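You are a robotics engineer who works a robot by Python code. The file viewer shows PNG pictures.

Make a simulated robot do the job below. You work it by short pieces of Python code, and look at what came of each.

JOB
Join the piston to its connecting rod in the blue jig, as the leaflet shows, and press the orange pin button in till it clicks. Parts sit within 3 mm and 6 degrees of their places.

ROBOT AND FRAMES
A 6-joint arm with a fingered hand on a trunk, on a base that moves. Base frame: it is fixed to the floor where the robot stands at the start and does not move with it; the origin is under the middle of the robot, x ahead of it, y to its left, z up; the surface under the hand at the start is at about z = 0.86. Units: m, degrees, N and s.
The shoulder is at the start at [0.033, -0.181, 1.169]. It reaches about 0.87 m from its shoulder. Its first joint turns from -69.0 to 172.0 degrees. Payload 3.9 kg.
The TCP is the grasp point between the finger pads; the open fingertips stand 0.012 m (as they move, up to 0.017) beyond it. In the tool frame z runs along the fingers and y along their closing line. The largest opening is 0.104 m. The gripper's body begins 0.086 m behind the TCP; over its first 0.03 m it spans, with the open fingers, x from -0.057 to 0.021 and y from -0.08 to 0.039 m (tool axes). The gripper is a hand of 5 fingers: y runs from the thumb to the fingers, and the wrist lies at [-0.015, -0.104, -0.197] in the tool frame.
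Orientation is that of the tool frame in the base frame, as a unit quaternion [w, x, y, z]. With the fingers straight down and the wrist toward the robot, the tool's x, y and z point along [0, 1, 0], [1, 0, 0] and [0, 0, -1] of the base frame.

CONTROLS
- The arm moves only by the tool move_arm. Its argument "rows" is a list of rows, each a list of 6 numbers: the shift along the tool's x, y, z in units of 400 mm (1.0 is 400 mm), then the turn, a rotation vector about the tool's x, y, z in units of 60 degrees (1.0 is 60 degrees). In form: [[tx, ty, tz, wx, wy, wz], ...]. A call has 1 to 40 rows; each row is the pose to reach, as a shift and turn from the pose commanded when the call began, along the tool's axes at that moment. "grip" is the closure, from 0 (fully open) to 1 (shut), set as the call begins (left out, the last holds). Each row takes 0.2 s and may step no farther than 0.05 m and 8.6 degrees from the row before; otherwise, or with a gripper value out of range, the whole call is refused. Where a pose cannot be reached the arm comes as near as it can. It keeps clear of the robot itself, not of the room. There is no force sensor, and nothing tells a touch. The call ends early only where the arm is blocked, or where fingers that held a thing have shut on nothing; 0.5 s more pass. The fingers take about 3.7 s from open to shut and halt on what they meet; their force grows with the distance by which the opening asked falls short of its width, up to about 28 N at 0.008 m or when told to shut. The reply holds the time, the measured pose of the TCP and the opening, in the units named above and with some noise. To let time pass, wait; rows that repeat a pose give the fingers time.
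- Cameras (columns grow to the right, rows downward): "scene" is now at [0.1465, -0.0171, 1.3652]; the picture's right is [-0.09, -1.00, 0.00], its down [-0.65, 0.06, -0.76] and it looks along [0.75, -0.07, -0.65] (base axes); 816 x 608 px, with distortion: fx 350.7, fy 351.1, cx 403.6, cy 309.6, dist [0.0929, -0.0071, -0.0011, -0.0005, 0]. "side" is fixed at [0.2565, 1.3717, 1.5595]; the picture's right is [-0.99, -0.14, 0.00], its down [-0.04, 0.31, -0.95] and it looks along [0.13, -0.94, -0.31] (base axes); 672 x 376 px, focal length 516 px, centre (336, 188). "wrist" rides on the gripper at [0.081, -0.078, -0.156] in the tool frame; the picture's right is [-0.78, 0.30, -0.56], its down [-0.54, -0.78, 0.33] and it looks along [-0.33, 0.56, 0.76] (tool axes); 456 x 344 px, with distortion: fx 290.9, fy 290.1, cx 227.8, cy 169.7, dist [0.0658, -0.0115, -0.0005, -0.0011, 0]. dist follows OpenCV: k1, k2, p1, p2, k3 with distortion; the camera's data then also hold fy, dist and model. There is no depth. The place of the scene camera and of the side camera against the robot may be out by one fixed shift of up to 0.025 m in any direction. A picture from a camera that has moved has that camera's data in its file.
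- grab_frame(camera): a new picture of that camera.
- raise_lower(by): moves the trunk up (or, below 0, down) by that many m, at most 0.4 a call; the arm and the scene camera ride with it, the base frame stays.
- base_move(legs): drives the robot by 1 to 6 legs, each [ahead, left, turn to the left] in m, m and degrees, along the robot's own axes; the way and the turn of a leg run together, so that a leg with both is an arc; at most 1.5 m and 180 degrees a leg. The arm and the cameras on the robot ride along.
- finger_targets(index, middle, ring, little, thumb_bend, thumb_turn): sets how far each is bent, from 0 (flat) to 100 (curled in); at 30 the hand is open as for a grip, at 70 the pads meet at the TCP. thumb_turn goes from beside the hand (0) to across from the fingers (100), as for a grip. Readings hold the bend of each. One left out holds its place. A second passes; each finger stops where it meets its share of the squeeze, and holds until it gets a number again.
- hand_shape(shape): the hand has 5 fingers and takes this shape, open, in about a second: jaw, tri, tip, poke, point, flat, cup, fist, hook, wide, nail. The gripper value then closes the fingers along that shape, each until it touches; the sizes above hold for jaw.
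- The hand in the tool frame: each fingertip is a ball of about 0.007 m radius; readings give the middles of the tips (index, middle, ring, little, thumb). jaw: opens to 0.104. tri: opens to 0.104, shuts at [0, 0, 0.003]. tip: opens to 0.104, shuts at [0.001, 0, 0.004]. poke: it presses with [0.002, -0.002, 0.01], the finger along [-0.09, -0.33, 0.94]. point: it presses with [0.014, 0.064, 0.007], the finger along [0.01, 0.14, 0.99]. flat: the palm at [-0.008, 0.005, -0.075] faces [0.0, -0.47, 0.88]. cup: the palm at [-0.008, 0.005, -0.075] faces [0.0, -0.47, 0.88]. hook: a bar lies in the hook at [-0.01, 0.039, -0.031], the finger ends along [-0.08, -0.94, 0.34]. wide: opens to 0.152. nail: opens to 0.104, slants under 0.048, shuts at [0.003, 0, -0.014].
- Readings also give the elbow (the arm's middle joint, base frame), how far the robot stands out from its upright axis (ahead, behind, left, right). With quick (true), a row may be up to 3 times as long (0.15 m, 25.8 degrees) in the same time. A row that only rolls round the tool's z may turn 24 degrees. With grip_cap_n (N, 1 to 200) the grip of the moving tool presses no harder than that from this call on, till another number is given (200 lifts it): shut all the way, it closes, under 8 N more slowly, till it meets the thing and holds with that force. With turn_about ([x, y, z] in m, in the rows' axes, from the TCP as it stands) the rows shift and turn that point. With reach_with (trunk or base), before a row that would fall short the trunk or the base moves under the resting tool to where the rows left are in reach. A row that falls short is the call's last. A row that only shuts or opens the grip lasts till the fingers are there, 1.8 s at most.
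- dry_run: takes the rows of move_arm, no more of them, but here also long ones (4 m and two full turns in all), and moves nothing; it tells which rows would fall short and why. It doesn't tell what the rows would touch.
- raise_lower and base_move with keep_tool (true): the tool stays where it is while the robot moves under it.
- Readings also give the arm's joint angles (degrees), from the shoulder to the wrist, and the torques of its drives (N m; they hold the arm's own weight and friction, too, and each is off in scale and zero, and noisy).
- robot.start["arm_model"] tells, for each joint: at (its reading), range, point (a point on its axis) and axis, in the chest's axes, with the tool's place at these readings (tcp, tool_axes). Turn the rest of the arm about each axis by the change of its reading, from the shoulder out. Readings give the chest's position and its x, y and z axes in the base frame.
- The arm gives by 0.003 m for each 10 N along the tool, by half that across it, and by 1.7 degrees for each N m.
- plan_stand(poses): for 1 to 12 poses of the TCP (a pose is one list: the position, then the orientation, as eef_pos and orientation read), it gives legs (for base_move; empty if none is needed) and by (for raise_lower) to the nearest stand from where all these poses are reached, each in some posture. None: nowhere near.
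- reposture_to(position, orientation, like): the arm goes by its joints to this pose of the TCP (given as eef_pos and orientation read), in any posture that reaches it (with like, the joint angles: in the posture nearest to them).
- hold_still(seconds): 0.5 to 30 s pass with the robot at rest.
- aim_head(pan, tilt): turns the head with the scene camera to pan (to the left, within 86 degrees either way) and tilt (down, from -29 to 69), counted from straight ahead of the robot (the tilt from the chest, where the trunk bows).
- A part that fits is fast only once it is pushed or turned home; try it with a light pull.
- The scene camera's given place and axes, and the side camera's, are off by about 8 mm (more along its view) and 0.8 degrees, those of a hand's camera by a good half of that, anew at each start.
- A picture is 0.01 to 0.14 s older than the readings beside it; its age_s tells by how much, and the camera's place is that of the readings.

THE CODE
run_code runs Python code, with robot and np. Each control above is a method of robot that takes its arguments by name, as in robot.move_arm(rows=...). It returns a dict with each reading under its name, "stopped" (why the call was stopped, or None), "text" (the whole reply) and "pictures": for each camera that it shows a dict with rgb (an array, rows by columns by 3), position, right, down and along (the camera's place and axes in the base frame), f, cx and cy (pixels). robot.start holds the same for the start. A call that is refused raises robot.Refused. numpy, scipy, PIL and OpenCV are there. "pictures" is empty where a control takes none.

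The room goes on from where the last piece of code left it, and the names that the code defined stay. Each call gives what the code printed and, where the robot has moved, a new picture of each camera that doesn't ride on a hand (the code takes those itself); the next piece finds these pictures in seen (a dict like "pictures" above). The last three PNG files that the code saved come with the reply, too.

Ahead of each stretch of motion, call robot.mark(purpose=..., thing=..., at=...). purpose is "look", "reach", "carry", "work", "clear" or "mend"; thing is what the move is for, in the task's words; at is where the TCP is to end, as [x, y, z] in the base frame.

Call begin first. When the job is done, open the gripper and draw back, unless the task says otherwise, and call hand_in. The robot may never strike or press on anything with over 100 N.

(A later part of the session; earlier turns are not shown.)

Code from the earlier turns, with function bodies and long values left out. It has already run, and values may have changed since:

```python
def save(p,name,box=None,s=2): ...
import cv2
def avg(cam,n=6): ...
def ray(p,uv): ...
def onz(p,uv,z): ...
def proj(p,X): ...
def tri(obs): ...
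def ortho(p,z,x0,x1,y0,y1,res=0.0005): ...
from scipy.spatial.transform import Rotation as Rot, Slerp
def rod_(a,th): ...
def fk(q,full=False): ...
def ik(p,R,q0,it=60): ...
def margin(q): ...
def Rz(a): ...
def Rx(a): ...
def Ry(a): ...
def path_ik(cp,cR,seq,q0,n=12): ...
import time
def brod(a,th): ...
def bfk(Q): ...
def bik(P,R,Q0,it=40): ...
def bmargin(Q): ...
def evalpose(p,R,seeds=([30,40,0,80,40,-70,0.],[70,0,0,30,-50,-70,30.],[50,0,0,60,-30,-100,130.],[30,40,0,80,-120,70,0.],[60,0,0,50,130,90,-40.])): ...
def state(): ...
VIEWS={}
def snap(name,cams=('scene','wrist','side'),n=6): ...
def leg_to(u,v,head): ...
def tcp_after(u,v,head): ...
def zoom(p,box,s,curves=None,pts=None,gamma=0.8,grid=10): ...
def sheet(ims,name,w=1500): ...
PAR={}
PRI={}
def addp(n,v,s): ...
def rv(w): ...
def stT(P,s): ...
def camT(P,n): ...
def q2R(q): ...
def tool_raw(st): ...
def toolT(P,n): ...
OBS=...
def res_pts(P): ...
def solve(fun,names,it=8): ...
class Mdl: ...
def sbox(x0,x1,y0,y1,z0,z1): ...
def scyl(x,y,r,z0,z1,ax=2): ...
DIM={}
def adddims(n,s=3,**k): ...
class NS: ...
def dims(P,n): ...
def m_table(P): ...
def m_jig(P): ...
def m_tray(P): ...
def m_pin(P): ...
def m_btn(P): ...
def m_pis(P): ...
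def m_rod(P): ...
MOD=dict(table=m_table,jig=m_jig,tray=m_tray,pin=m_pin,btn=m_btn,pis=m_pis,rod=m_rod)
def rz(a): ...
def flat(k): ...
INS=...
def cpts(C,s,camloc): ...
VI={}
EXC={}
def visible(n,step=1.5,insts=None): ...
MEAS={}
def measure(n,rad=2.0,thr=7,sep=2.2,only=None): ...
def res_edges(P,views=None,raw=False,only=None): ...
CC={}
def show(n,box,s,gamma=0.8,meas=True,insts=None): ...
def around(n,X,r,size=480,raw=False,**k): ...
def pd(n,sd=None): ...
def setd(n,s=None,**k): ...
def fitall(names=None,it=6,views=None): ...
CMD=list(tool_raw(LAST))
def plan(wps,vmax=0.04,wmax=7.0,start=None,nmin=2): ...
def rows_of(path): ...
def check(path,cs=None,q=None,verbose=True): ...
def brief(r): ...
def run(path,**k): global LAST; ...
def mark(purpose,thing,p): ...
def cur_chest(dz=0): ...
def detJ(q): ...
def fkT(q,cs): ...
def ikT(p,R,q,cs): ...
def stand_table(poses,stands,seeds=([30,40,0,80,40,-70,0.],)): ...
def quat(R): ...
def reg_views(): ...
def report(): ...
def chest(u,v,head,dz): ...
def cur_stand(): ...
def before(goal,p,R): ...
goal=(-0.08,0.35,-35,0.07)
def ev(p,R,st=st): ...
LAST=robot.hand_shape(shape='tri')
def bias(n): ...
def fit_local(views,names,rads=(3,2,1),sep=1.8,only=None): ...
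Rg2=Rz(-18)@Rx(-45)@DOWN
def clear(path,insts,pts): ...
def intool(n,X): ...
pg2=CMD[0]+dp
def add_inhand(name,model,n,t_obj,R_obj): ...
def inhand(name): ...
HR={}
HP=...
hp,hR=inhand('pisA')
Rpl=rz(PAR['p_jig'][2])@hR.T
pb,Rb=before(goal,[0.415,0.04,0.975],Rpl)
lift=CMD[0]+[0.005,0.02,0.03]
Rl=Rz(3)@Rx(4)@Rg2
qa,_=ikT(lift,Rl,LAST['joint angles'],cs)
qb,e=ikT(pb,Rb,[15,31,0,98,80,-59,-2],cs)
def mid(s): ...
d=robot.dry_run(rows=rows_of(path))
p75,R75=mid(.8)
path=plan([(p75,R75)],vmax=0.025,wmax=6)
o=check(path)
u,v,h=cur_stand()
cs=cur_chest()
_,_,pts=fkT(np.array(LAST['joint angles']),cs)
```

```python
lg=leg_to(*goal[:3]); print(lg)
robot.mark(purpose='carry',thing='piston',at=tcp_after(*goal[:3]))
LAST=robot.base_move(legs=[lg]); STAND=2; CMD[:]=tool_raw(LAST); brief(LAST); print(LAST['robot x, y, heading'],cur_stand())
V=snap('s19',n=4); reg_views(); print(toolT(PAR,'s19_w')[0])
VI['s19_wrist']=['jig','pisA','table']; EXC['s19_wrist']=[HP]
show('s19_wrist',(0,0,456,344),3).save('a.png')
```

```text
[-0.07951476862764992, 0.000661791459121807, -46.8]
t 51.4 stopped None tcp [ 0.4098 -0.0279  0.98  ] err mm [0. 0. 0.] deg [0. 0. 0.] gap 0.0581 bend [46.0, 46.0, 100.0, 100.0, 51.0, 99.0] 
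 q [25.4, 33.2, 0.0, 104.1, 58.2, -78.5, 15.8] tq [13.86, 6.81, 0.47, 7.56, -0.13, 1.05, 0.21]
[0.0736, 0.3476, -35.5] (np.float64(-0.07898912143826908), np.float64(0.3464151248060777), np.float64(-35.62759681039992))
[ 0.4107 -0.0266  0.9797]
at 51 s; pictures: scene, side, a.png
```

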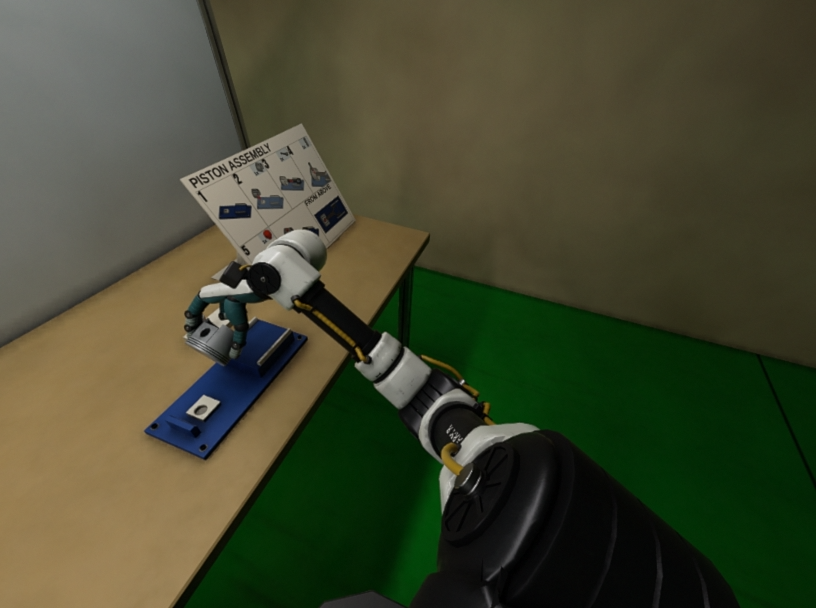

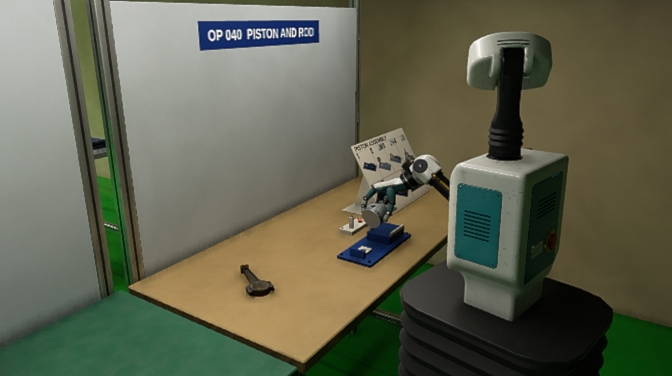

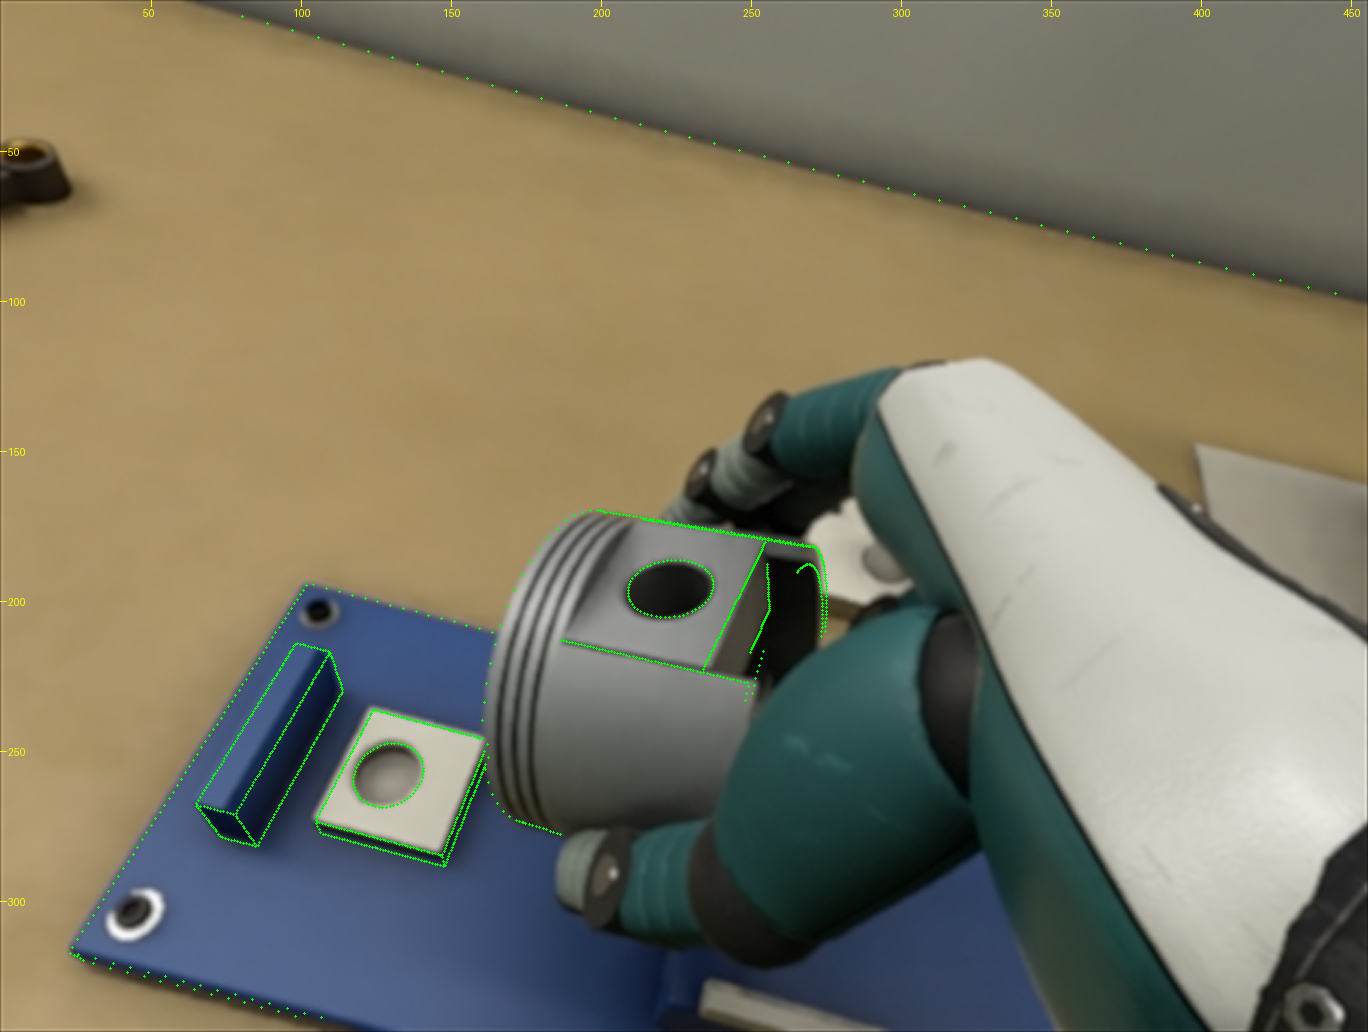

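```python
def extend(n,s=1.5,**k):
    DIM[n]+=list(k); v=np.array(list(k.values()),float); PAR['d_'+n]=np.r_[PAR['d_'+n],v]; PRI['d_'+n]=(np.r_[PRI['d_'+n][0],v],np.r_[PRI['d_'+n][1],np.full(len(v),s)])
extend('pis',g1=23.8,g2=20.2,g3=16.6,Rc=35.2,xl=19.2,fl=29.3,fs=29.0,yct=27.6)
def m_pis(P):
    d=dims(P,'pis'); m=Mdl(); a=np.arccos(min(d.fs/d.R,.999)); ai=np.arccos(min(d.fs/d.R,.999)); xw=d.R*np.sin(a)
    for y in (d.g1,d.g2,d.g3): m.circ((0,y,0),1,d.R)
    for g in (1,-1):
        for h in (1,-1): m.line((h*d.xl,d.yb+1,g*(d.f+.01)),(h*d.xl,d.yr-2,g*(d.f+.01)))
    m.circ((0,d.yct,0),1,d.R)
    for o in (0,np.pi): m.circ((0,d.ys,0),1,d.R,o+a+.05,o+np.pi-a-.05); m.circ((0,d.ys,0),1,d.Ri,o+ai+.05,o+np.pi-ai-.05)
    m.sil((0,d.ys,0),(0,d.yc-2,0),d.R)
    for g in (1,-1):
        m.line((-d.bw,d.yb,g*d.g),(d.bw,d.yb,g*d.g)); m.line((-d.bw,d.yb,g*d.f),(d.bw,d.yb,g*d.f))
        for h in (1,-1): m.line((h*d.bw,d.yb,g*d.g),(h*d.bw,d.yb,g*(d.f-4)))
    m.circ((0,0,d.f),2,d.hr)
    c=scyl(0,0,d.R,d.ys,d.yct,1); ci=scyl(0,0,d.Ri,-99,d.yr,1)
    m.solids+=[scyl(0,0,d.R,d.yr,d.yct,1),lambda X:np.maximum(np.maximum(c(X),-ci(X)),abs(X[:,2])-d.fs),sbox(-d.bw,d.bw,d.yb,d.yr,d.g,d.f),sbox(-d.bw,d.bw,d.yb,d.yr,-d.f,-d.g)]
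    m.cyl(0,0,d.br,-d.f-d.bh,-d.f); return m
MOD['pis']=m_pis; CC.clear(); RIDGE={'pis':7}
_measure=measure
def measure(n,rad=2.0,thr=7,sep=2.2,only=None):
    _measure(n,rad,thr,sep,only)
    ins=[i for i in VI[n] if INS[i][0] in RIDGE and (only is None or i in only)]
    if not ins: return
    vis=visible(n,step=1.5); img=VIEWS[n]['flt'].mean(2); rad=min(rad,2); offs=np.arange(-rad-1.5,rad+1.51,.25)
    for i in ins:
        if i not in vis: continue
        K=RIDGE[INS[i][0]]; old=MEAS[n].pop(i,None); parts=[]
        if old: k=old['ci']>=K; parts.append({a:b[k] for a,b in old.items()})
        v={a:b[vis[i]['ci']<K] for a,b in vis[i].items()}
        dist=np.linalg.norm(camT(PAR,n)['position']-INS[i][1](PAR,n)[0])
        if len(v['ci']) and dist<0.3:
            Q=v['uv'][:,None]+v['n'][:,None]*offs[None,:,None]; pr=cv2.remap(img,Q[...,0].astype(np.float32),Q[...,1].astype(np.float32),cv2.INTER_LANCZOS4)
            g=(pr[:,:-10]+pr[:,10:])/2-pr[:,5:-5]; mn=np.minimum(pr[:,:-10],pr[:,10:])-pr[:,5:-5]; o=offs[5:-5]
            pk=(g[:,1:-1]>=g[:,:-2])&(g[:,1:-1]>g[:,2:]); oo=o[1:-1]; sc=np.where(pk,g[:,1:-1]*np.exp(-.5*(oo/rad)**2),0); j=sc.argmax(1); r=np.arange(len(j))
            a,b,c=g[r,j],g[r,j+1],g[r,j+2]; off=oo[j]+.25*np.clip(.5*(a-c)/np.minimum(a-2*b+c,-1e-6),-1,1); ok=(sc[r,j]>0)&(mn[r,j+1]>3)
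            parts.append(dict(ci=v['ci'][ok],s=v['s'][ok],n=v['n'][ok],m=(v['uv']+v['n']*off[:,None])[ok],w=(np.minimum(b/10,1)/0.25)[ok]))
        if parts:
            mm={a:np.concatenate([p[a] for p in parts]) for a in parts[0]}
            if len(mm['ci']): MEAS[n][i]=mm
add_inhand('pisB','pis','s19',*INS['pisA'][1](PAR,'s19_wrist'))
VI['s19_wrist']=['jig','pisB','table','rod0']; VI['s18_wrist']=['pisB','table']; EXC['s18_wrist']=[HP]
HS=[(180,300),(200,282),(270,255),(330,225),(400,345),(370,385),(290,312),(250,305),(250,345),(238,363),(227,358),(230,335),(218,318),(205,318),(193,334),(182,333)]
VI['s19_scene']=['jig','pisB','table']; EXC['s19_scene']=[HS,[(175,178),(300,118),(360,222),(250,280)],[(178,330),(190,335),(197,350),(185,350)]]
VI['s18_scene']=['pisB','table','rod0','tray']; EXC['s18_scene']=[HS,[(520,280),(568,190),(735,160),(722,300),(570,336)]]
VI['s18_side']=['pisB','table','rod0']; EXC['s18_side']=[[(192,235),(205,215),(270,170),(420,120),(420,260),(350,255),(280,205),(243,228),(242,262),(232,262),(230,240),(212,238),(204,258),(193,258)]]
VI['s19_side']=['pisB','jig','table','rod0']; EXC['s19_side']=[[(355,195),(372,180),(430,150),(470,200),(395,205),(392,222),(383,222),(380,204),(368,203),(366,210),(358,210)],[(340,208),(348,140),(410,120),(440,190),(360,205)]]
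t=time.time()
fit_local(['s19_wrist','s18_wrist','s18_scene','s19_scene'],['h_pisB','v_s19_wrist','v_s19_scene','st2'],rads=(2,1.5))
def active(): return [n for n in PAR if not(n[:2]=='v_' and n[2:] not in VI and n[2:] not in OBS)]
for rad in (1.5,1.0):
    for n in VI: measure(n,rad=rad,sep=1.8)
    sd=fitall(active(),it=4); e=res_edges(PAR,raw=True); print(len(e),np.median(abs(e)),time.time()-t)
report()
X=INS['pisB'][1](PAR,'s19_w')[0]; X8=INS['pisB'][1](PAR,'s18_w')[0]
sheet([around('s19_wrist',X,.05,size=740),around('s18_scene',X8,.06,size=740),around('s18_side',X8,.06,size=490),around('s19_side',X,.06,size=490),around('s19_wrist',[.408,.047,.882],.03,size=490)],'a.png')
```

```text
n 1750 med 0.19
h_pisB [-0.0019 -0.002  -0.0036  0.9042  0.6999 -0.9763] [0.0001 0.0002 0.0003 0.2244 0.194  0.1233]
v_s19_wrist [-0.0007  0.0006 -0.0007  0.1061  0.2034 -0.0315] [0.0005 0.0005 0.0004 0.0411 0.0551 0.0531]
v_s19_scene [-0.0007 -0.001   0.0004  0.0449  0.0276 -0.0929] [0.0006 0.0006 0.0006 0.046  0.0537 0.0532]
st2 [-0.0001 -0.0004 -0.0485] [0.0005 0.0006 0.0552]
11318 0.12823535679926645 20.205289602279663
11377 0.12278565224619667 38.20376753807068
c_scene [-0.0004 -0.0014 -0.0101 -0.2318  0.2847 -0.1374] [0.0011 0.0038 0.0031 0.052  0.0667 0.0604]
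c_side [-0.002  -0.002   0.0045 -0.0497 -0.1432  0.1121] [0.0052 0.0053 0.0072 0.0316 0.1005 0.0397]
c_wrist [ 0.004  -0.0033 -0.0049 -0.1137 -0.4984 -0.0429] [0.0004 0.0004 0.0005 0.0731 0.0636 0.0659]
shift [ 0.0032 -0.0089  0.014 ] [0.0018 0.0014 0.0056]
shift_r [-0.0013 -0.0014  0.0004] [0.0021 0.0019 0.0049]
shift_d [ 0.0079 -0.0021  0.0039] [0.0061 0.0066 0.0067]
v_s0_scene [-0.0002  0.0004  0.0004  0.0866 -0.0665  0.08  ] [0.0007 0.0005 0.0006 0.0463 0.0575 0.0551]
st0 [ 0. -0.  0.] [0.    0.    0.001]
v_s1_scene [ 0.0004  0.0008  0.0002 -0.0038 -0.0565  0.0007] [0.0006 0.0005 0.0005 0.0498 0.0618 0.0515]
v_s1_wrist [-0.0002  0.0001  0.0009 -0.0378  0.1029  0.0143] [0.0006 0.0006 0.0006 0.09   0.0812 0.0901]
v_s2_scene [-0.0002  0.0002 -0.0002  0.0025  0.0189  0.0064] [0.0005 0.0004 0.0003 0.0429 0.0443 0.038 ]
st1 [ 0.0002  0.0018 -0.0504] [0.001  0.0011 0.065 ]
v_s2_wrist [-0.0001  0.     -0.     -0.0383 -0.0095 -0.0674] [0.0006 0.0005 0.0005 0.0622 0.0651 0.0687]
zt [0.8592] [0.0005]
p_table [ 0.259   0.58   -0.2905] [0.0142 0.0013 0.0916]
p_jig [ 0.4095  0.049  -0.1856] [0.0008 0.0008 0.0895]
p_tray [ 0.5496 -0.1321 -0.2299] [0.0008 0.0008 0.1174]
p_pis0 [ 0.7971  0.2466 -2.4343] [0.001  0.0011 0.1801]
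p_rod0 [   0.6511    0.3331 -119.0412] [0.0011 0.001  0.1326]
p_pin0 [ 0.5451 -0.1015  0.9161] [0.0009 0.0008 0.0008]
p_btn0 [ 0.5448 -0.1617  0.8823] [0.0008 0.0008 0.0007]
v_s3_scene [ 0.0001 -0.0001 -0.     -0.0039  0.012  -0.0031] [0.0003 0.0003 0.0002 0.0355 0.0364 0.0354]
v_s3_wrist [-0.     -0.      0.0001  0.0026 -0.0072 -0.006 ] [0.0003 0.0003 0.0003 0.0437 0.0427 0.0456]
v_s4_scene [-0.0001 -0.0001 -0.     -0.0143  0.0162 -0.0255] [0.0005 0.0004 0.0003 0.0459 0.0455 0.048 ]
v_s4_wrist [ 0.0002  0.0003 -0.0004 -0.0071 -0.0412 -0.0537] [0.0004 0.0004 0.0004 0.0945 0.0848 0.0833]
v_s5_wrist [ 0.0011  0.0001 -0.0005 -0.0233  0.023  -0.0304] [0.0004 0.0004 0.0004 0.0983 0.0974 0.0946]
v_s7_scene [ 0.     -0.0002  0.     -0.0066  0.0086  0.0115] [0.0006 0.0005 0.0004 0.0499 0.0515 0.0432]
p_pis1 [   0.6612    0.5386 -103.2395] [0.0013 0.0012 0.1832]
v_s8_wrist [-0.0001  0.001   0.0009 -0.0643 -0.0642  0.0853] [0.0005 0.0004 0.0004 0.0892 0.0969 0.0919]
v_s10_wrist [-0.0009 -0.0008  0.      0.0665 -0.0615  0.0479] [0.0005 0.0004 0.0005 0.1061 0.104  0.1056]
v_s12_wrist [-0.0002  0.0001 -0.0003 -0.0037 -0.0559 -0.0192] [0.0005 0.0005 0.0005 0.1057 0.099  0.1024]
p_pis2 [  0.6249   0.2036 -33.8822] [0.001 0.001 0.181]
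v_s13_scene [-0.0003 -0.0001 -0.0001 -0.0077  0.0184 -0.0205] [0.0005 0.0004 0.0003 0.0445 0.0453 0.0435]
v_s13_wrist [ 0.0001 -0.0005 -0.0006  0.0074  0.0069  0.0128] [0.0004 0.0005 0.0005 0.1022 0.1012 0.0988]
v_s16_wrist [ 0.  0.  0.  0. -0. -0.] [0.0007 0.0007 0.0007 0.12   0.12   0.12  ]
h_pisA [-0.003  -0.0006 -0.0012 -1.2272 -0.9274 -0.2208] [0.0003 0.0003 0.0005 0.1836 0.2662 0.1806]
v_s18_scene [ 0.0001 -0.0001  0.      0.0003  0.0071  0.0145] [0.0005 0.0005 0.0004 0.0503 0.0482 0.044 ]
v_s18_wrist [ 0.0006 -0.0006 -0.0015  0.0425  0.0587  0.0309] [0.0005 0.0005 0.0005 0.0932 0.1052 0.092 ]
v_s19_scene [-0.0001 -0.0003 -0.0003 -0.0435 -0.0041 -0.0548] [0.0007 0.0006 0.0006 0.065  0.0784 0.0664]
st2 [-0.0001 -0.0001 -0.0144] [0.0008 0.0008 0.06  ]
v_s19_wrist [-0.0001  0.0007  0.0007  0.0297  0.0652 -0.0066] [0.0006 0.0006 0.0005 0.0697 0.0799 0.0722]
h_pisB [-0.0029 -0.0007 -0.0014  1.0169  0.6475 -1.654 ] [0.0003 0.0003 0.0004 0.1529 0.1439 0.133 ]
table {'w': 609.9}
jig {'hw': 61.4, 'y0': -225.1, 'y1': 59.9, 'h': 10.8, 'sx': 50.0, 'sy0': -212.0, 'sy1': 49.0, 'sh': 12.0, 'kw': 18.4, 'ky0': -24.5, 'ky1': 13.9, 'kh': 21.1, 'kr': 10.0, 'bw': 44.4, 'by0': -204.5, 'by1': -96.4, 'bh': 40.7, 'ry1': -105.4, 'ri': 39.7, 'rh': 51.5, 'pw': 26.1, 'py0': 29.5, 'py1': 40.0, 'ph': 36.6, 'sr': 6.0}
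tray {'x0': -25.0, 'x1': 25.8, 'y0': -91.0, 'y1': 33.6, 'h': 15.3, 'sx': 20.5, 'sy0': -83.5, 'sy1': 24.5, 'sr': 4.0, 'sh': 16.0}
pin {'r': 8.6, 'ri': 4.9}
btn {'r': 8.6, 'h': 6.5}
pis {'R': 35.8, 'Ri': 31.9, 'yc': 29.7, 'ys': -23.4, 'yb': -14.5, 'f': 29.9, 'g': 10.0, 'bw': 19.2, 'yr': 14.8, 'br': 8.8, 'bh': 4.6, 'hr': 8.8, 'g1': 24.8, 'g2': 21.3, 'g3': 17.8, 'Rc': 35.2, 'xl': 19.3, 'fl': 29.3, 'fs': 28.5, 'yct': 28.0}
rod {'L': 132.1, 'rs': 12.7, 'rsi': 8.1, 'hs': 9.4, 'rb': 28.5, 'rbi': 21.0, 'hb': 10.4, 'w0': 8.2, 'w1': 11.4, 'hk': 6.6}
at 51 s; pictures: a.png
```

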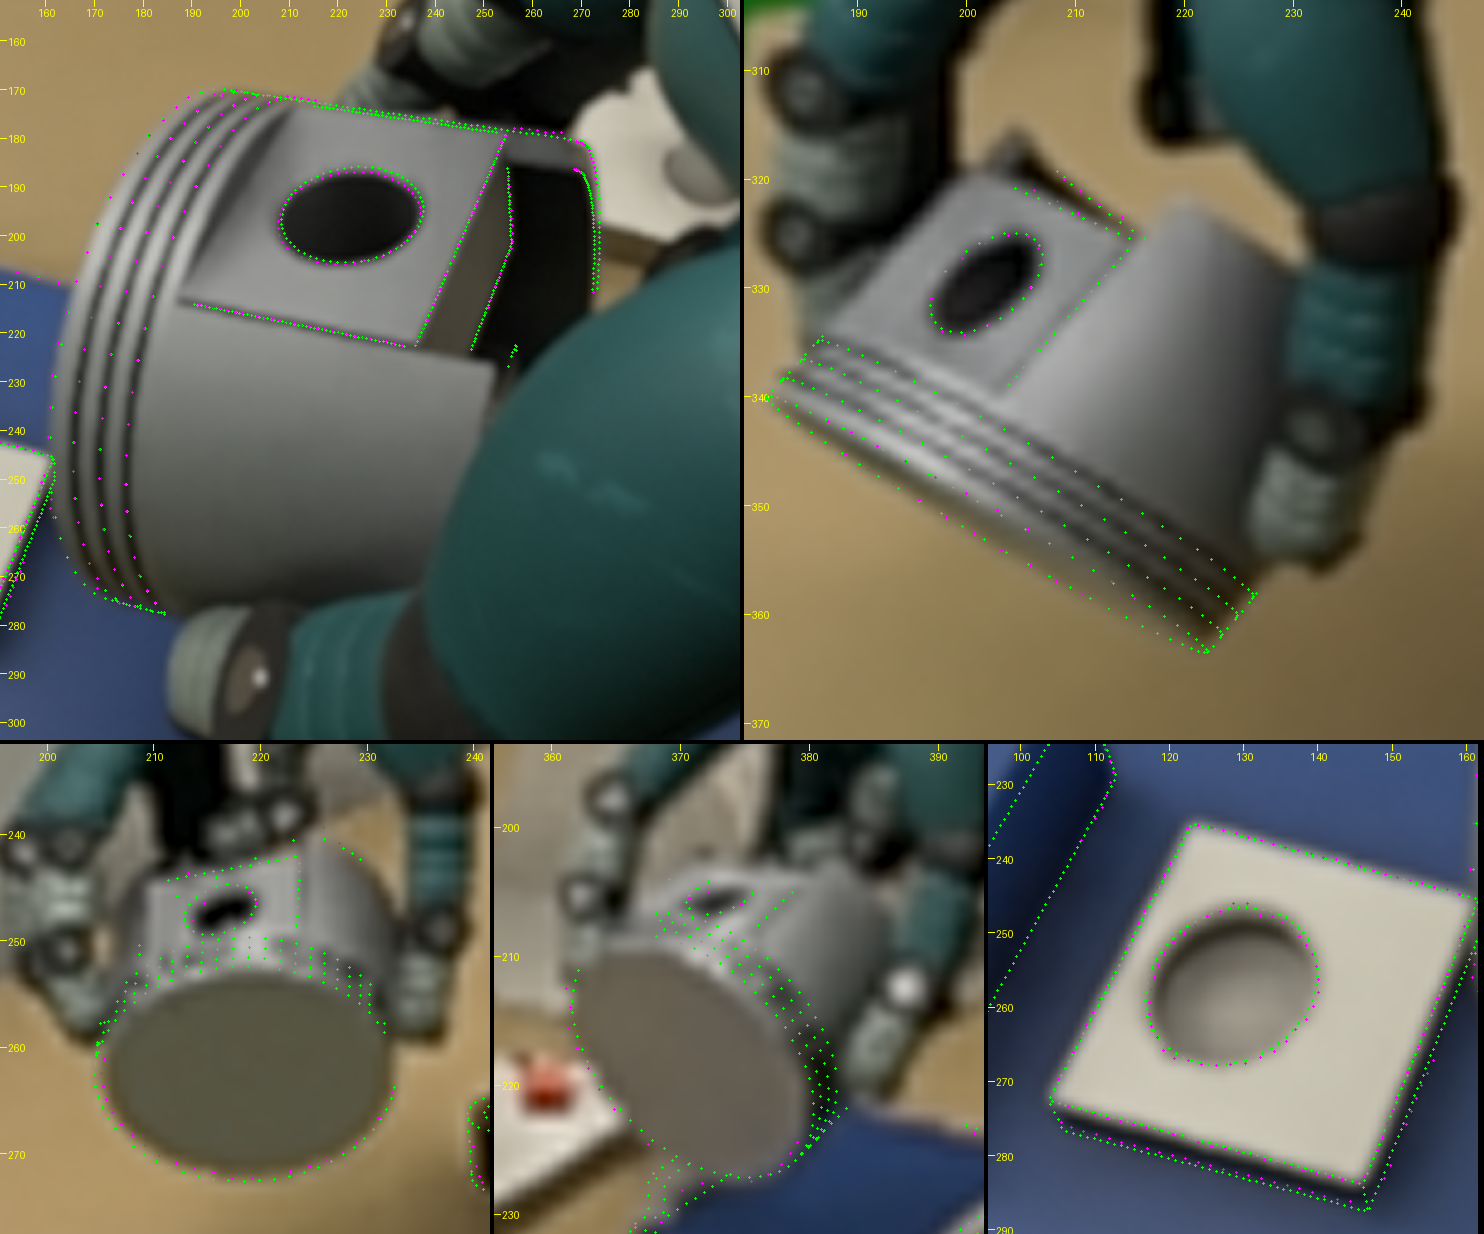

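```python
def jigT(): return INS['jig'][1](PAR,0)
def J(x,y,z): t,R=jigT(); return t+R@np.array([x,y,z])/1e3
def injig(i,n):
    t,R=INS[i][1](PAR,n+'_w'); tj,Rj=jigT(); return (Rj.T@(t-tj)*1e3).round(2),np.degrees(Rot.from_matrix(Rj.T@R).as_rotvec()).round(2)
def cmd_for(i,n,X,Robj=None):
    # commanded tool pose that brings held thing i to X, from the pose measured in view n (taken at commanded pose CMDAT[n])
    t,R=INS[i][1](PAR,n+'_w'); tt,Rt=toolT(PAR,n+'_w'); Robj=jigT()[1] if Robj is None else Robj; dR=Robj@R.T; pc,Rc=CMDAT[n]
    return pc+(np.array(X)+dR@(tt-t)-tt),dR@Rc
CMDAT={'s19':(toolT(PAR,'s19_w')[0]*.5+CMD[0]*.5,CMD[1])}; CMD[0]=CMDAT['s19'][0]
hov=cmd_for('pisB','s19',J(0,-4,64)); w1=cmd_for('pisB','s19',J(0,-12,88))
mark('carry','piston',cmd_for('pisB','s19',J(0,0,51))[0])
path=plan([w1,hov],vmax=0.02,wmax=6); o=check(path)
d=robot.dry_run(rows=rows_of(path)); print(d['text'])
if o[:,7].min()>4 and o[:,8].max()<1 and d['text'].startswith('every'):
    run(path); print(LAST['fingertips'],LAST['elbow'])
    V=snap('s20'); reg_views(); CMDAT['s20']=tuple(CMD)
    add_inhand('pisC','pis','s20',*INS['pisB'][1](PAR,'s20_w')); PRI['h_pisC'][1][:]=[.0007]*3+[1]*3
    for c in ('wrist','scene','side'): VI['s20_'+c]=['jig','pisC','table']
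    EXC['s20_wrist']=[HP]; X=J(0,0,50)
    sheet([show('s20_wrist',(0,0,456,344),3)],'a.png'); sheet([around('s20_scene',X,.11,size=740),around('s20_side',X,.11,size=740)],'b.png')
    print(injig('pisC','s20'))
```

```text
8 rows; min margin 38.8 max err 0.01 elbow z min 97.1 max step 5.6 end [ 16.  30.   0.  99.  78. -62.   2.]
every row is in reach
fingertips at the last pose, as now bent (base frame): [[0.428, -0.137, 0.937], [0.426, -0.148, 0.926], [0.354, -0.183, 0.95], [0.349, -0.193, 0.944], [0.357, -0.11, 0.911]]
t 53.6 stopped None tcp [0.4092 0.0474 0.9243] err mm [-0.4 -0.3 -0.7] deg [ 0.02  0.01 -0.17] gap 0.058 bend [46.0, 46.0, 100.0, 100.0, 50.0, 99.0] 
 q [16.0, 29.5, 0.0, 100.0, 76.9, -61.6, 2.6] tq [12.73, 7.54, 0.46, 8.44, 0.38, 0.93, 0.26]
[[0.009, 0.0386, 0.004], [-0.0092, 0.0381, 0.0041], [-0.0248, -0.004, -0.0663], [-0.0376, -0.0063, -0.0702], [0.0001, -0.0422, 0.0029]] [-0.0278, -0.0003, 0.9666]
(array([ 0.14, -4.39, 62.44]), array([-0.12,  0.13,  0.  ]))
at 54 s; pictures: scene, side, a.png, b.png
```

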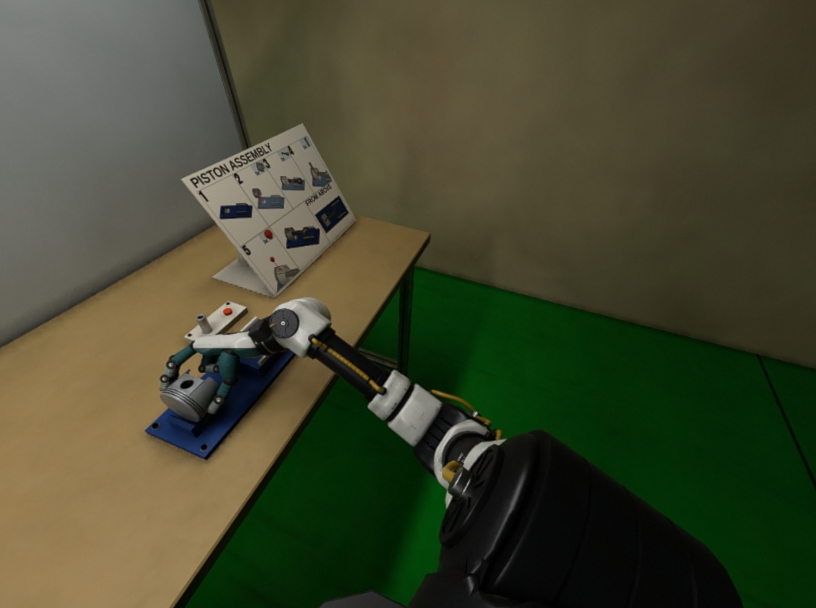

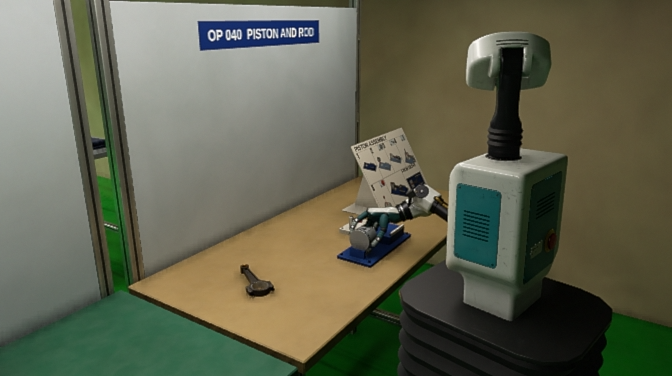

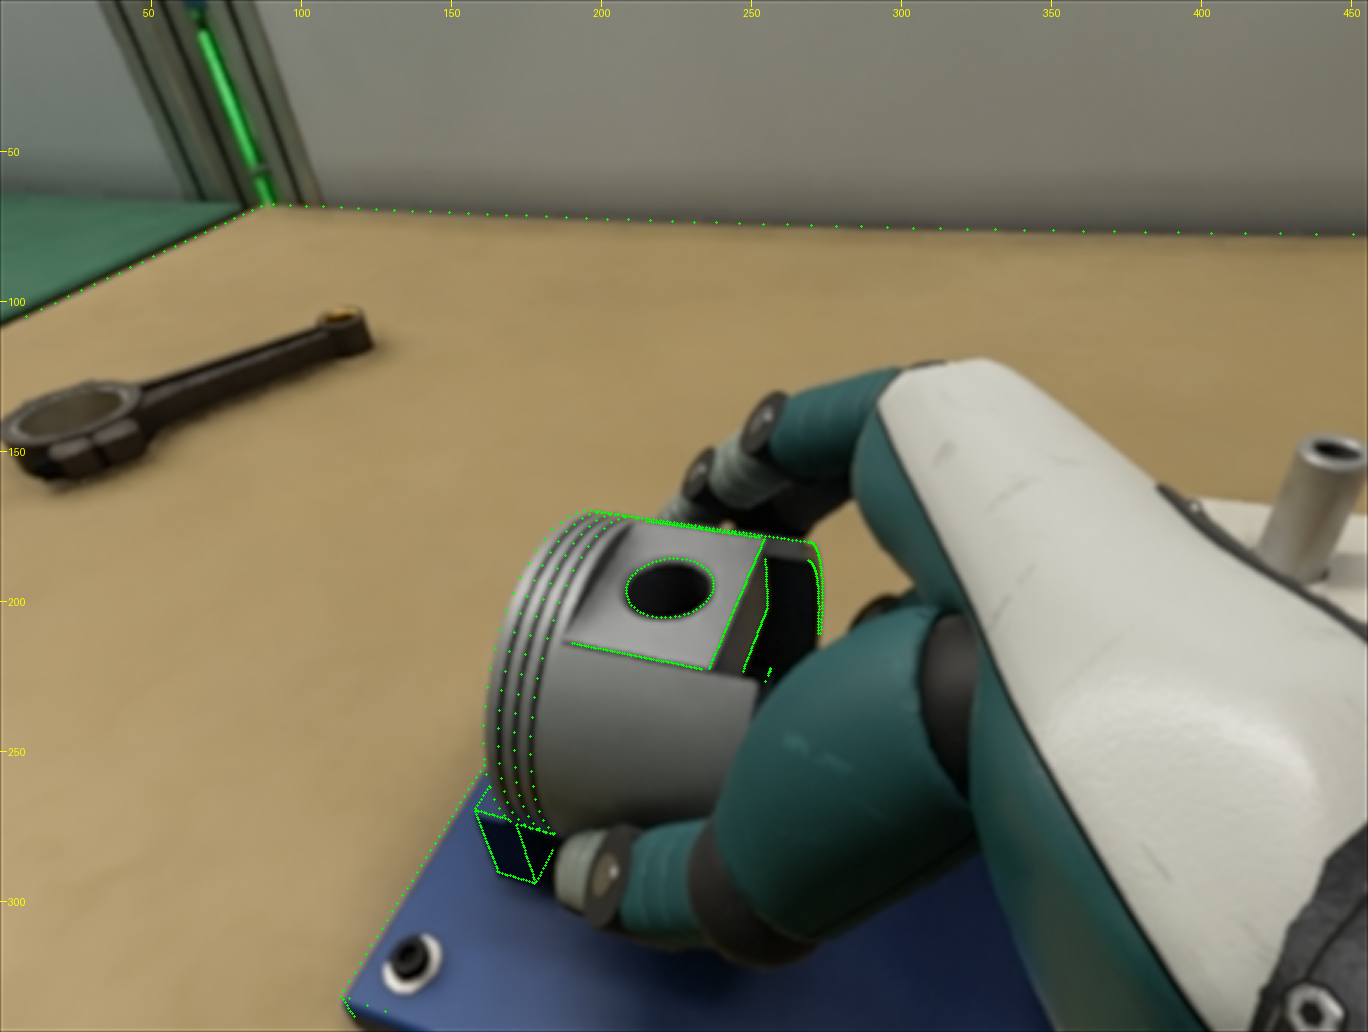

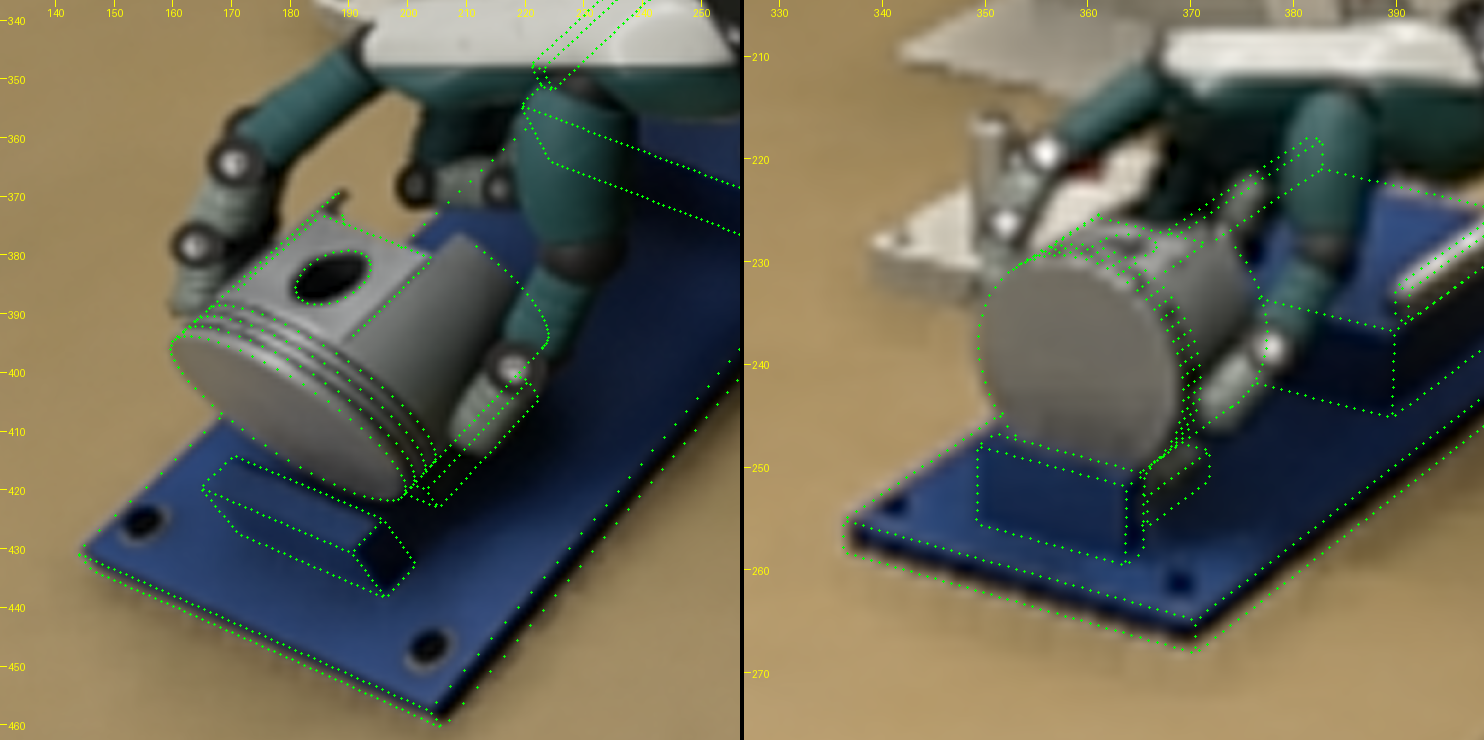

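```python
_mj=m_jig
def m_jig2(P):
    d=dims(P,'jig'); m=_mj(P)
    for x in (-d.sx,d.sx):
        for y in (d.sy0,d.sy1): m.circ((x,y,d.sh),2,d.sr)
    return m
MOD['jig']=m_jig2; CC.clear(); setd('jig',s=1,sx=50.7,sy1=49.3,sy0=-214.5,sh=11.8,sr=6.8)
EXC['s20_scene']=[[(156,392),(158,372),(172,352),(200,330),(330,290),(330,360),(270,360),(242,362),(238,386),(226,400),(214,417),(206,414),(214,392),(216,376),(192,372),(182,374),(166,390)]]
EXC['s20_side']=[[(346,232),(348,214),(368,204),(440,170),(440,215),(400,222),(389,222),(386,234),(375,249),(369,247),(376,232),(376,226),(358,224),(352,232)]]
VI['s20_wrist']=['jig','pisC','table','rod0','pin0']; EXC['s20_wrist']=[[(228,150),(300,112),(340,112),(400,160),(420,180),(456,200),(456,344),(184,344),(184,279),(196,272),(232,268),(240,243),(258,222),(278,208),(280,178),(220,172)]]
fit_local(['s20_wrist','s20_scene','s20_side','s19_wrist'],['h_pisC','v_s20_wrist','v_s20_scene'],rads=(2,1.5))
print(injig('pisC','s20'))
for n in ('s20_wrist','s20_scene','s20_side','s19_wrist'): measure(n,rad=1.2,sep=1.8)
sd=fitall(active(),it=4); print(injig('pisC','s20'),PAR['zt'],PAR['c_wrist'],PAR['v_s20_wrist']); pd('jig'); pd('pis'); pd('rod'); pd('pin')
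X=J(0,0,50)
sheet([around('s20_wrist',J(-10,10,40),.07,size=740),around('s20_scene',X,.08,size=740),around('s20_side',X,.08,size=600),show('s20_wrist',(0,90,140,170),6)],'a.png')
```

```text
n 1755 med 0.16
h_pisC [-0.003  -0.0008 -0.0013 -0.0756  0.0274 -0.0488] [0.0001 0.0001 0.0002 0.1815 0.1689 0.119 ]
v_s20_wrist [-0.0003 -0.001  -0.      0.0539  0.0725  0.0604] [0.0002 0.0002 0.0002 0.0315 0.034  0.0267]
v_s20_scene [-0.0003 -0.0003  0.0001 -0.0163  0.0176 -0.0426] [0.0005 0.0006 0.0006 0.047  0.0462 0.0643]
(array([ 0.82, -4.15, 63.1 ]), array([-0.07, -0.  , -0.11]))
(array([ 0.94, -3.97, 62.75]), array([-0.14,  0.01, -0.12])) [0.8592] [ 0.0038 -0.0033 -0.0051 -0.1061 -0.4662 -0.0527] [-0.0003 -0.0006  0.      0.0438  0.0768  0.0489]
jig {'hw': 61.5, 'y0': -225.2, 'y1': 59.9, 'h': 10.7, 'sx': 50.7, 'sy0': -214.5, 'sy1': 49.3, 'sh': 11.8, 'kw': 18.4, 'ky0': -24.5, 'ky1': 13.8, 'kh': 20.9, 'kr': 10.0, 'bw': 44.4, 'by0': -204.6, 'by1': -96.5, 'bh': 40.6, 'ry1': -105.4, 'ri': 39.7, 'rh': 51.4, 'pw': 26.1, 'py0': 29.6, 'py1': 40.0, 'ph': 36.7, 'sr': 6.8}
pis {'R': 35.8, 'Ri': 31.9, 'yc': 29.6, 'ys': -23.4, 'yb': -14.6, 'f': 29.9, 'g': 10.0, 'bw': 19.2, 'yr': 14.9, 'br': 8.9, 'bh': 4.6, 'hr': 8.8, 'g1': 24.8, 'g2': 21.3, 'g3': 17.8, 'Rc': 35.2, 'xl': 19.3, 'fl': 29.3, 'fs': 28.5, 'yct': 28.0}
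rod {'L': 131.9, 'rs': 12.7, 'rsi': 8.1, 'hs': 9.4, 'rb': 28.6, 'rbi': 21.0, 'hb': 10.1, 'w0': 8.1, 'w1': 11.4, 'hk': 6.4}
pin {'r': 8.7, 'ri': 4.8}
at 54 s; pictures: a.png
```

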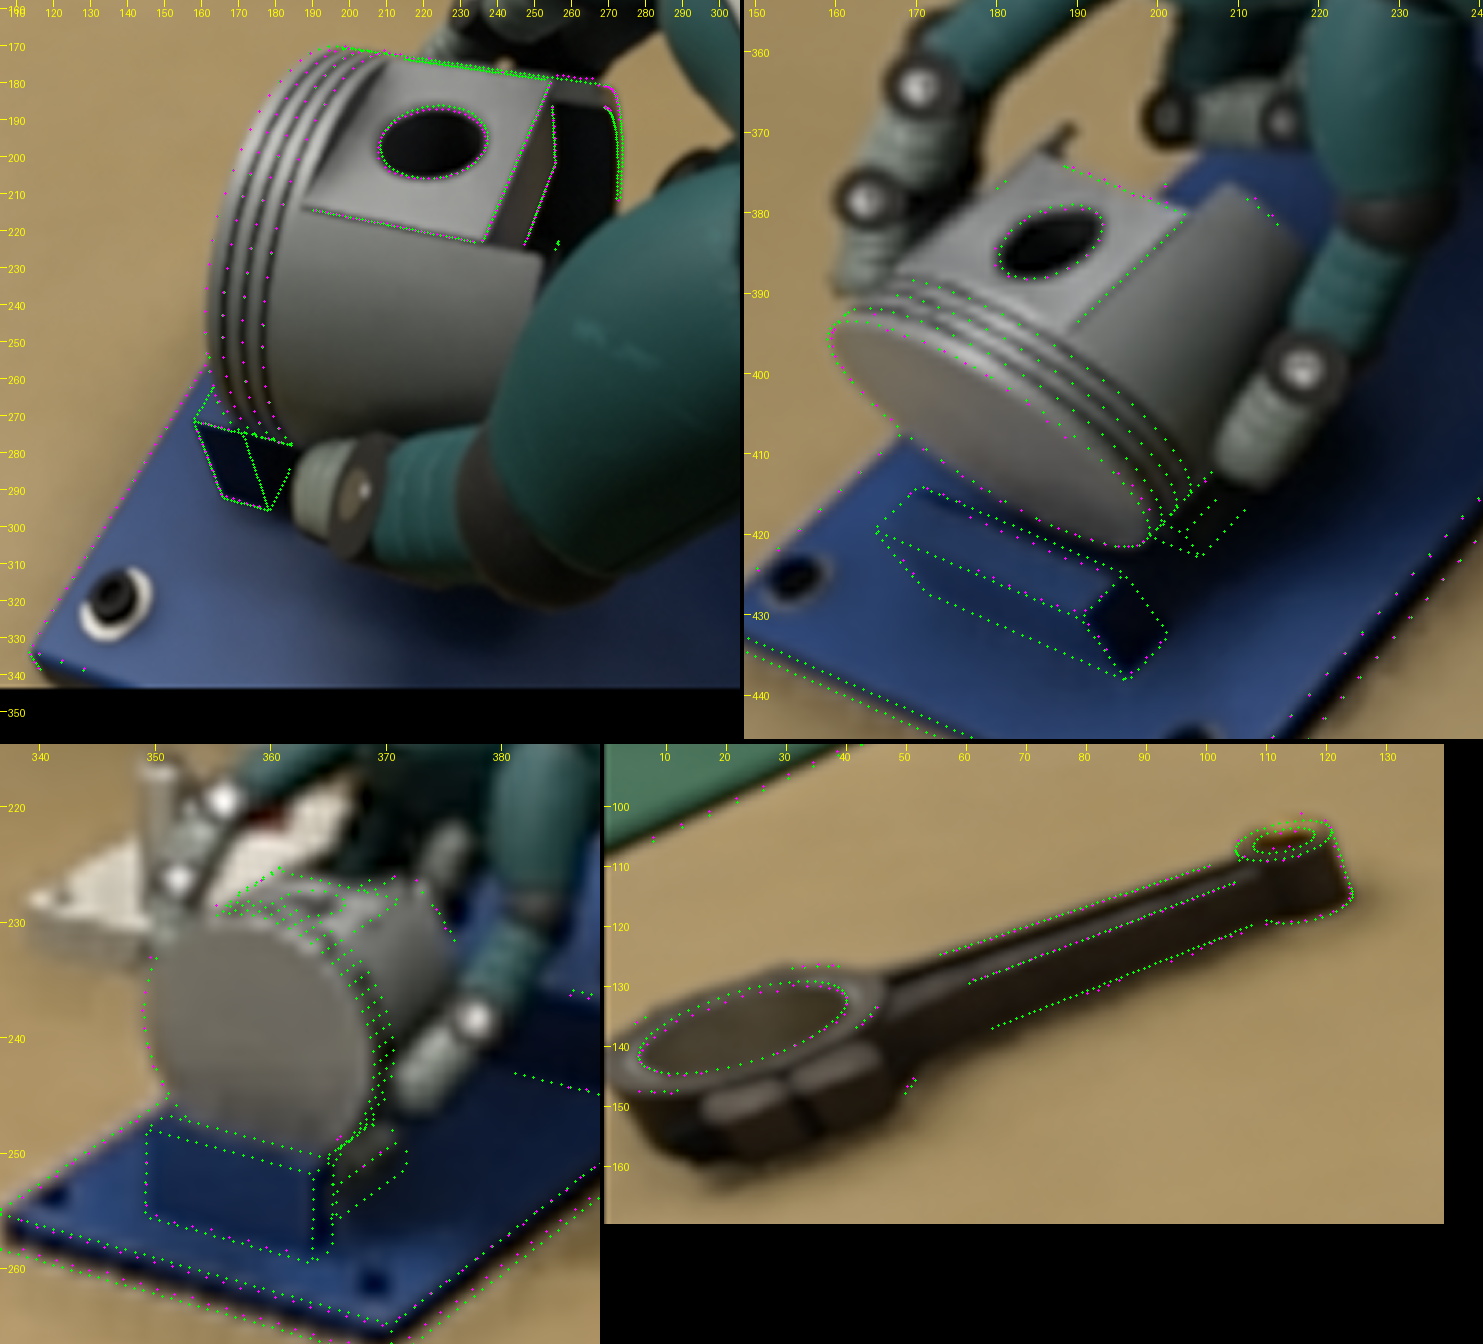

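```python
tg=[cmd_for('pisC','s20',J(*x)) for x in ((0.3,-1.8,61.5),(0,-0.3,59.5),(0,-0.2,57.5),(0,-0.2,55.5),(0,-0.1,53.5),(0,0,51.8),(0,0,50.5))]
mark('carry','piston',tg[-1][0]); run(tg); print(LAST['fingertips'])
V=snap('s21'); reg_views(); CMDAT['s21']=tuple(CMD)
add_inhand('pisD','pis','s21',*INS['pisC'][1](PAR,'s21_w')); PRI['h_pisD'][1][:]=[.001]*3+[2]*3
for c in ('wrist','scene','side'): VI['s21_'+c]=[i if i!='pisC' else 'pisD' for i in VI['s20_'+c]]; EXC['s21_'+c]=EXC['s20_'+c]
EXC['s21_scene']=[np.array(EXC['s20_scene'][0])+[2,5]]; EXC['s21_side']=[np.array(EXC['s20_side'][0])+[0,4]]
fit_local(['s21_wrist','s21_scene','s21_side'],['h_pisD','v_s21_wrist','v_s21_scene'],rads=(2.5,1.5,1)); print(injig('pisD','s21'))
sheet([around('s21_wrist',J(-10,10,40),.07,size=740),around('s21_scene',X,.08,size=740),around('s21_side',X,.08,size=600)],'a.png')
```

```text
t 55.3 stopped None tcp [0.4094 0.052  0.9135] err mm [0.8 0.4 0.7] deg [-0.12  0.01 -0.29] gap 0.058 bend [46.0, 46.0, 100.0, 100.0, 50.0, 100.0] 
 q [15.4, 28.2, 0.0, 99.3, 76.2, -61.3, 1.2] tq [11.67, 5.42, 0.28, 7.84, 0.41, 0.61, 0.16]
[[0.009, 0.0386, 0.004], [-0.0092, 0.0381, 0.0041], [-0.0248, -0.004, -0.0663], [-0.0376, -0.0063, -0.0702], [0.0001, -0.0422, 0.0029]]
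n 1034 med 0.16
h_pisD [-0.003  -0.0007 -0.0012  0.0096 -0.1989 -0.3523] [0.0001 0.0001 0.0002 0.1872 0.1825 0.1194]
v_s21_wrist [-0.0005  0.      0.0008  0.0359  0.0337 -0.0018] [0.0002 0.0002 0.0002 0.0305 0.0323 0.0298]
v_s21_scene [-0.0001 -0.0001 -0.     -0.0285  0.003  -0.0403] [0.0005 0.0006 0.0006 0.0471 0.0462 0.0659]
(array([ 0.37,  0.36, 52.06]), array([-0.49, -0.27,  0.05]))
at 55 s; pictures: scene, side, a.png
```

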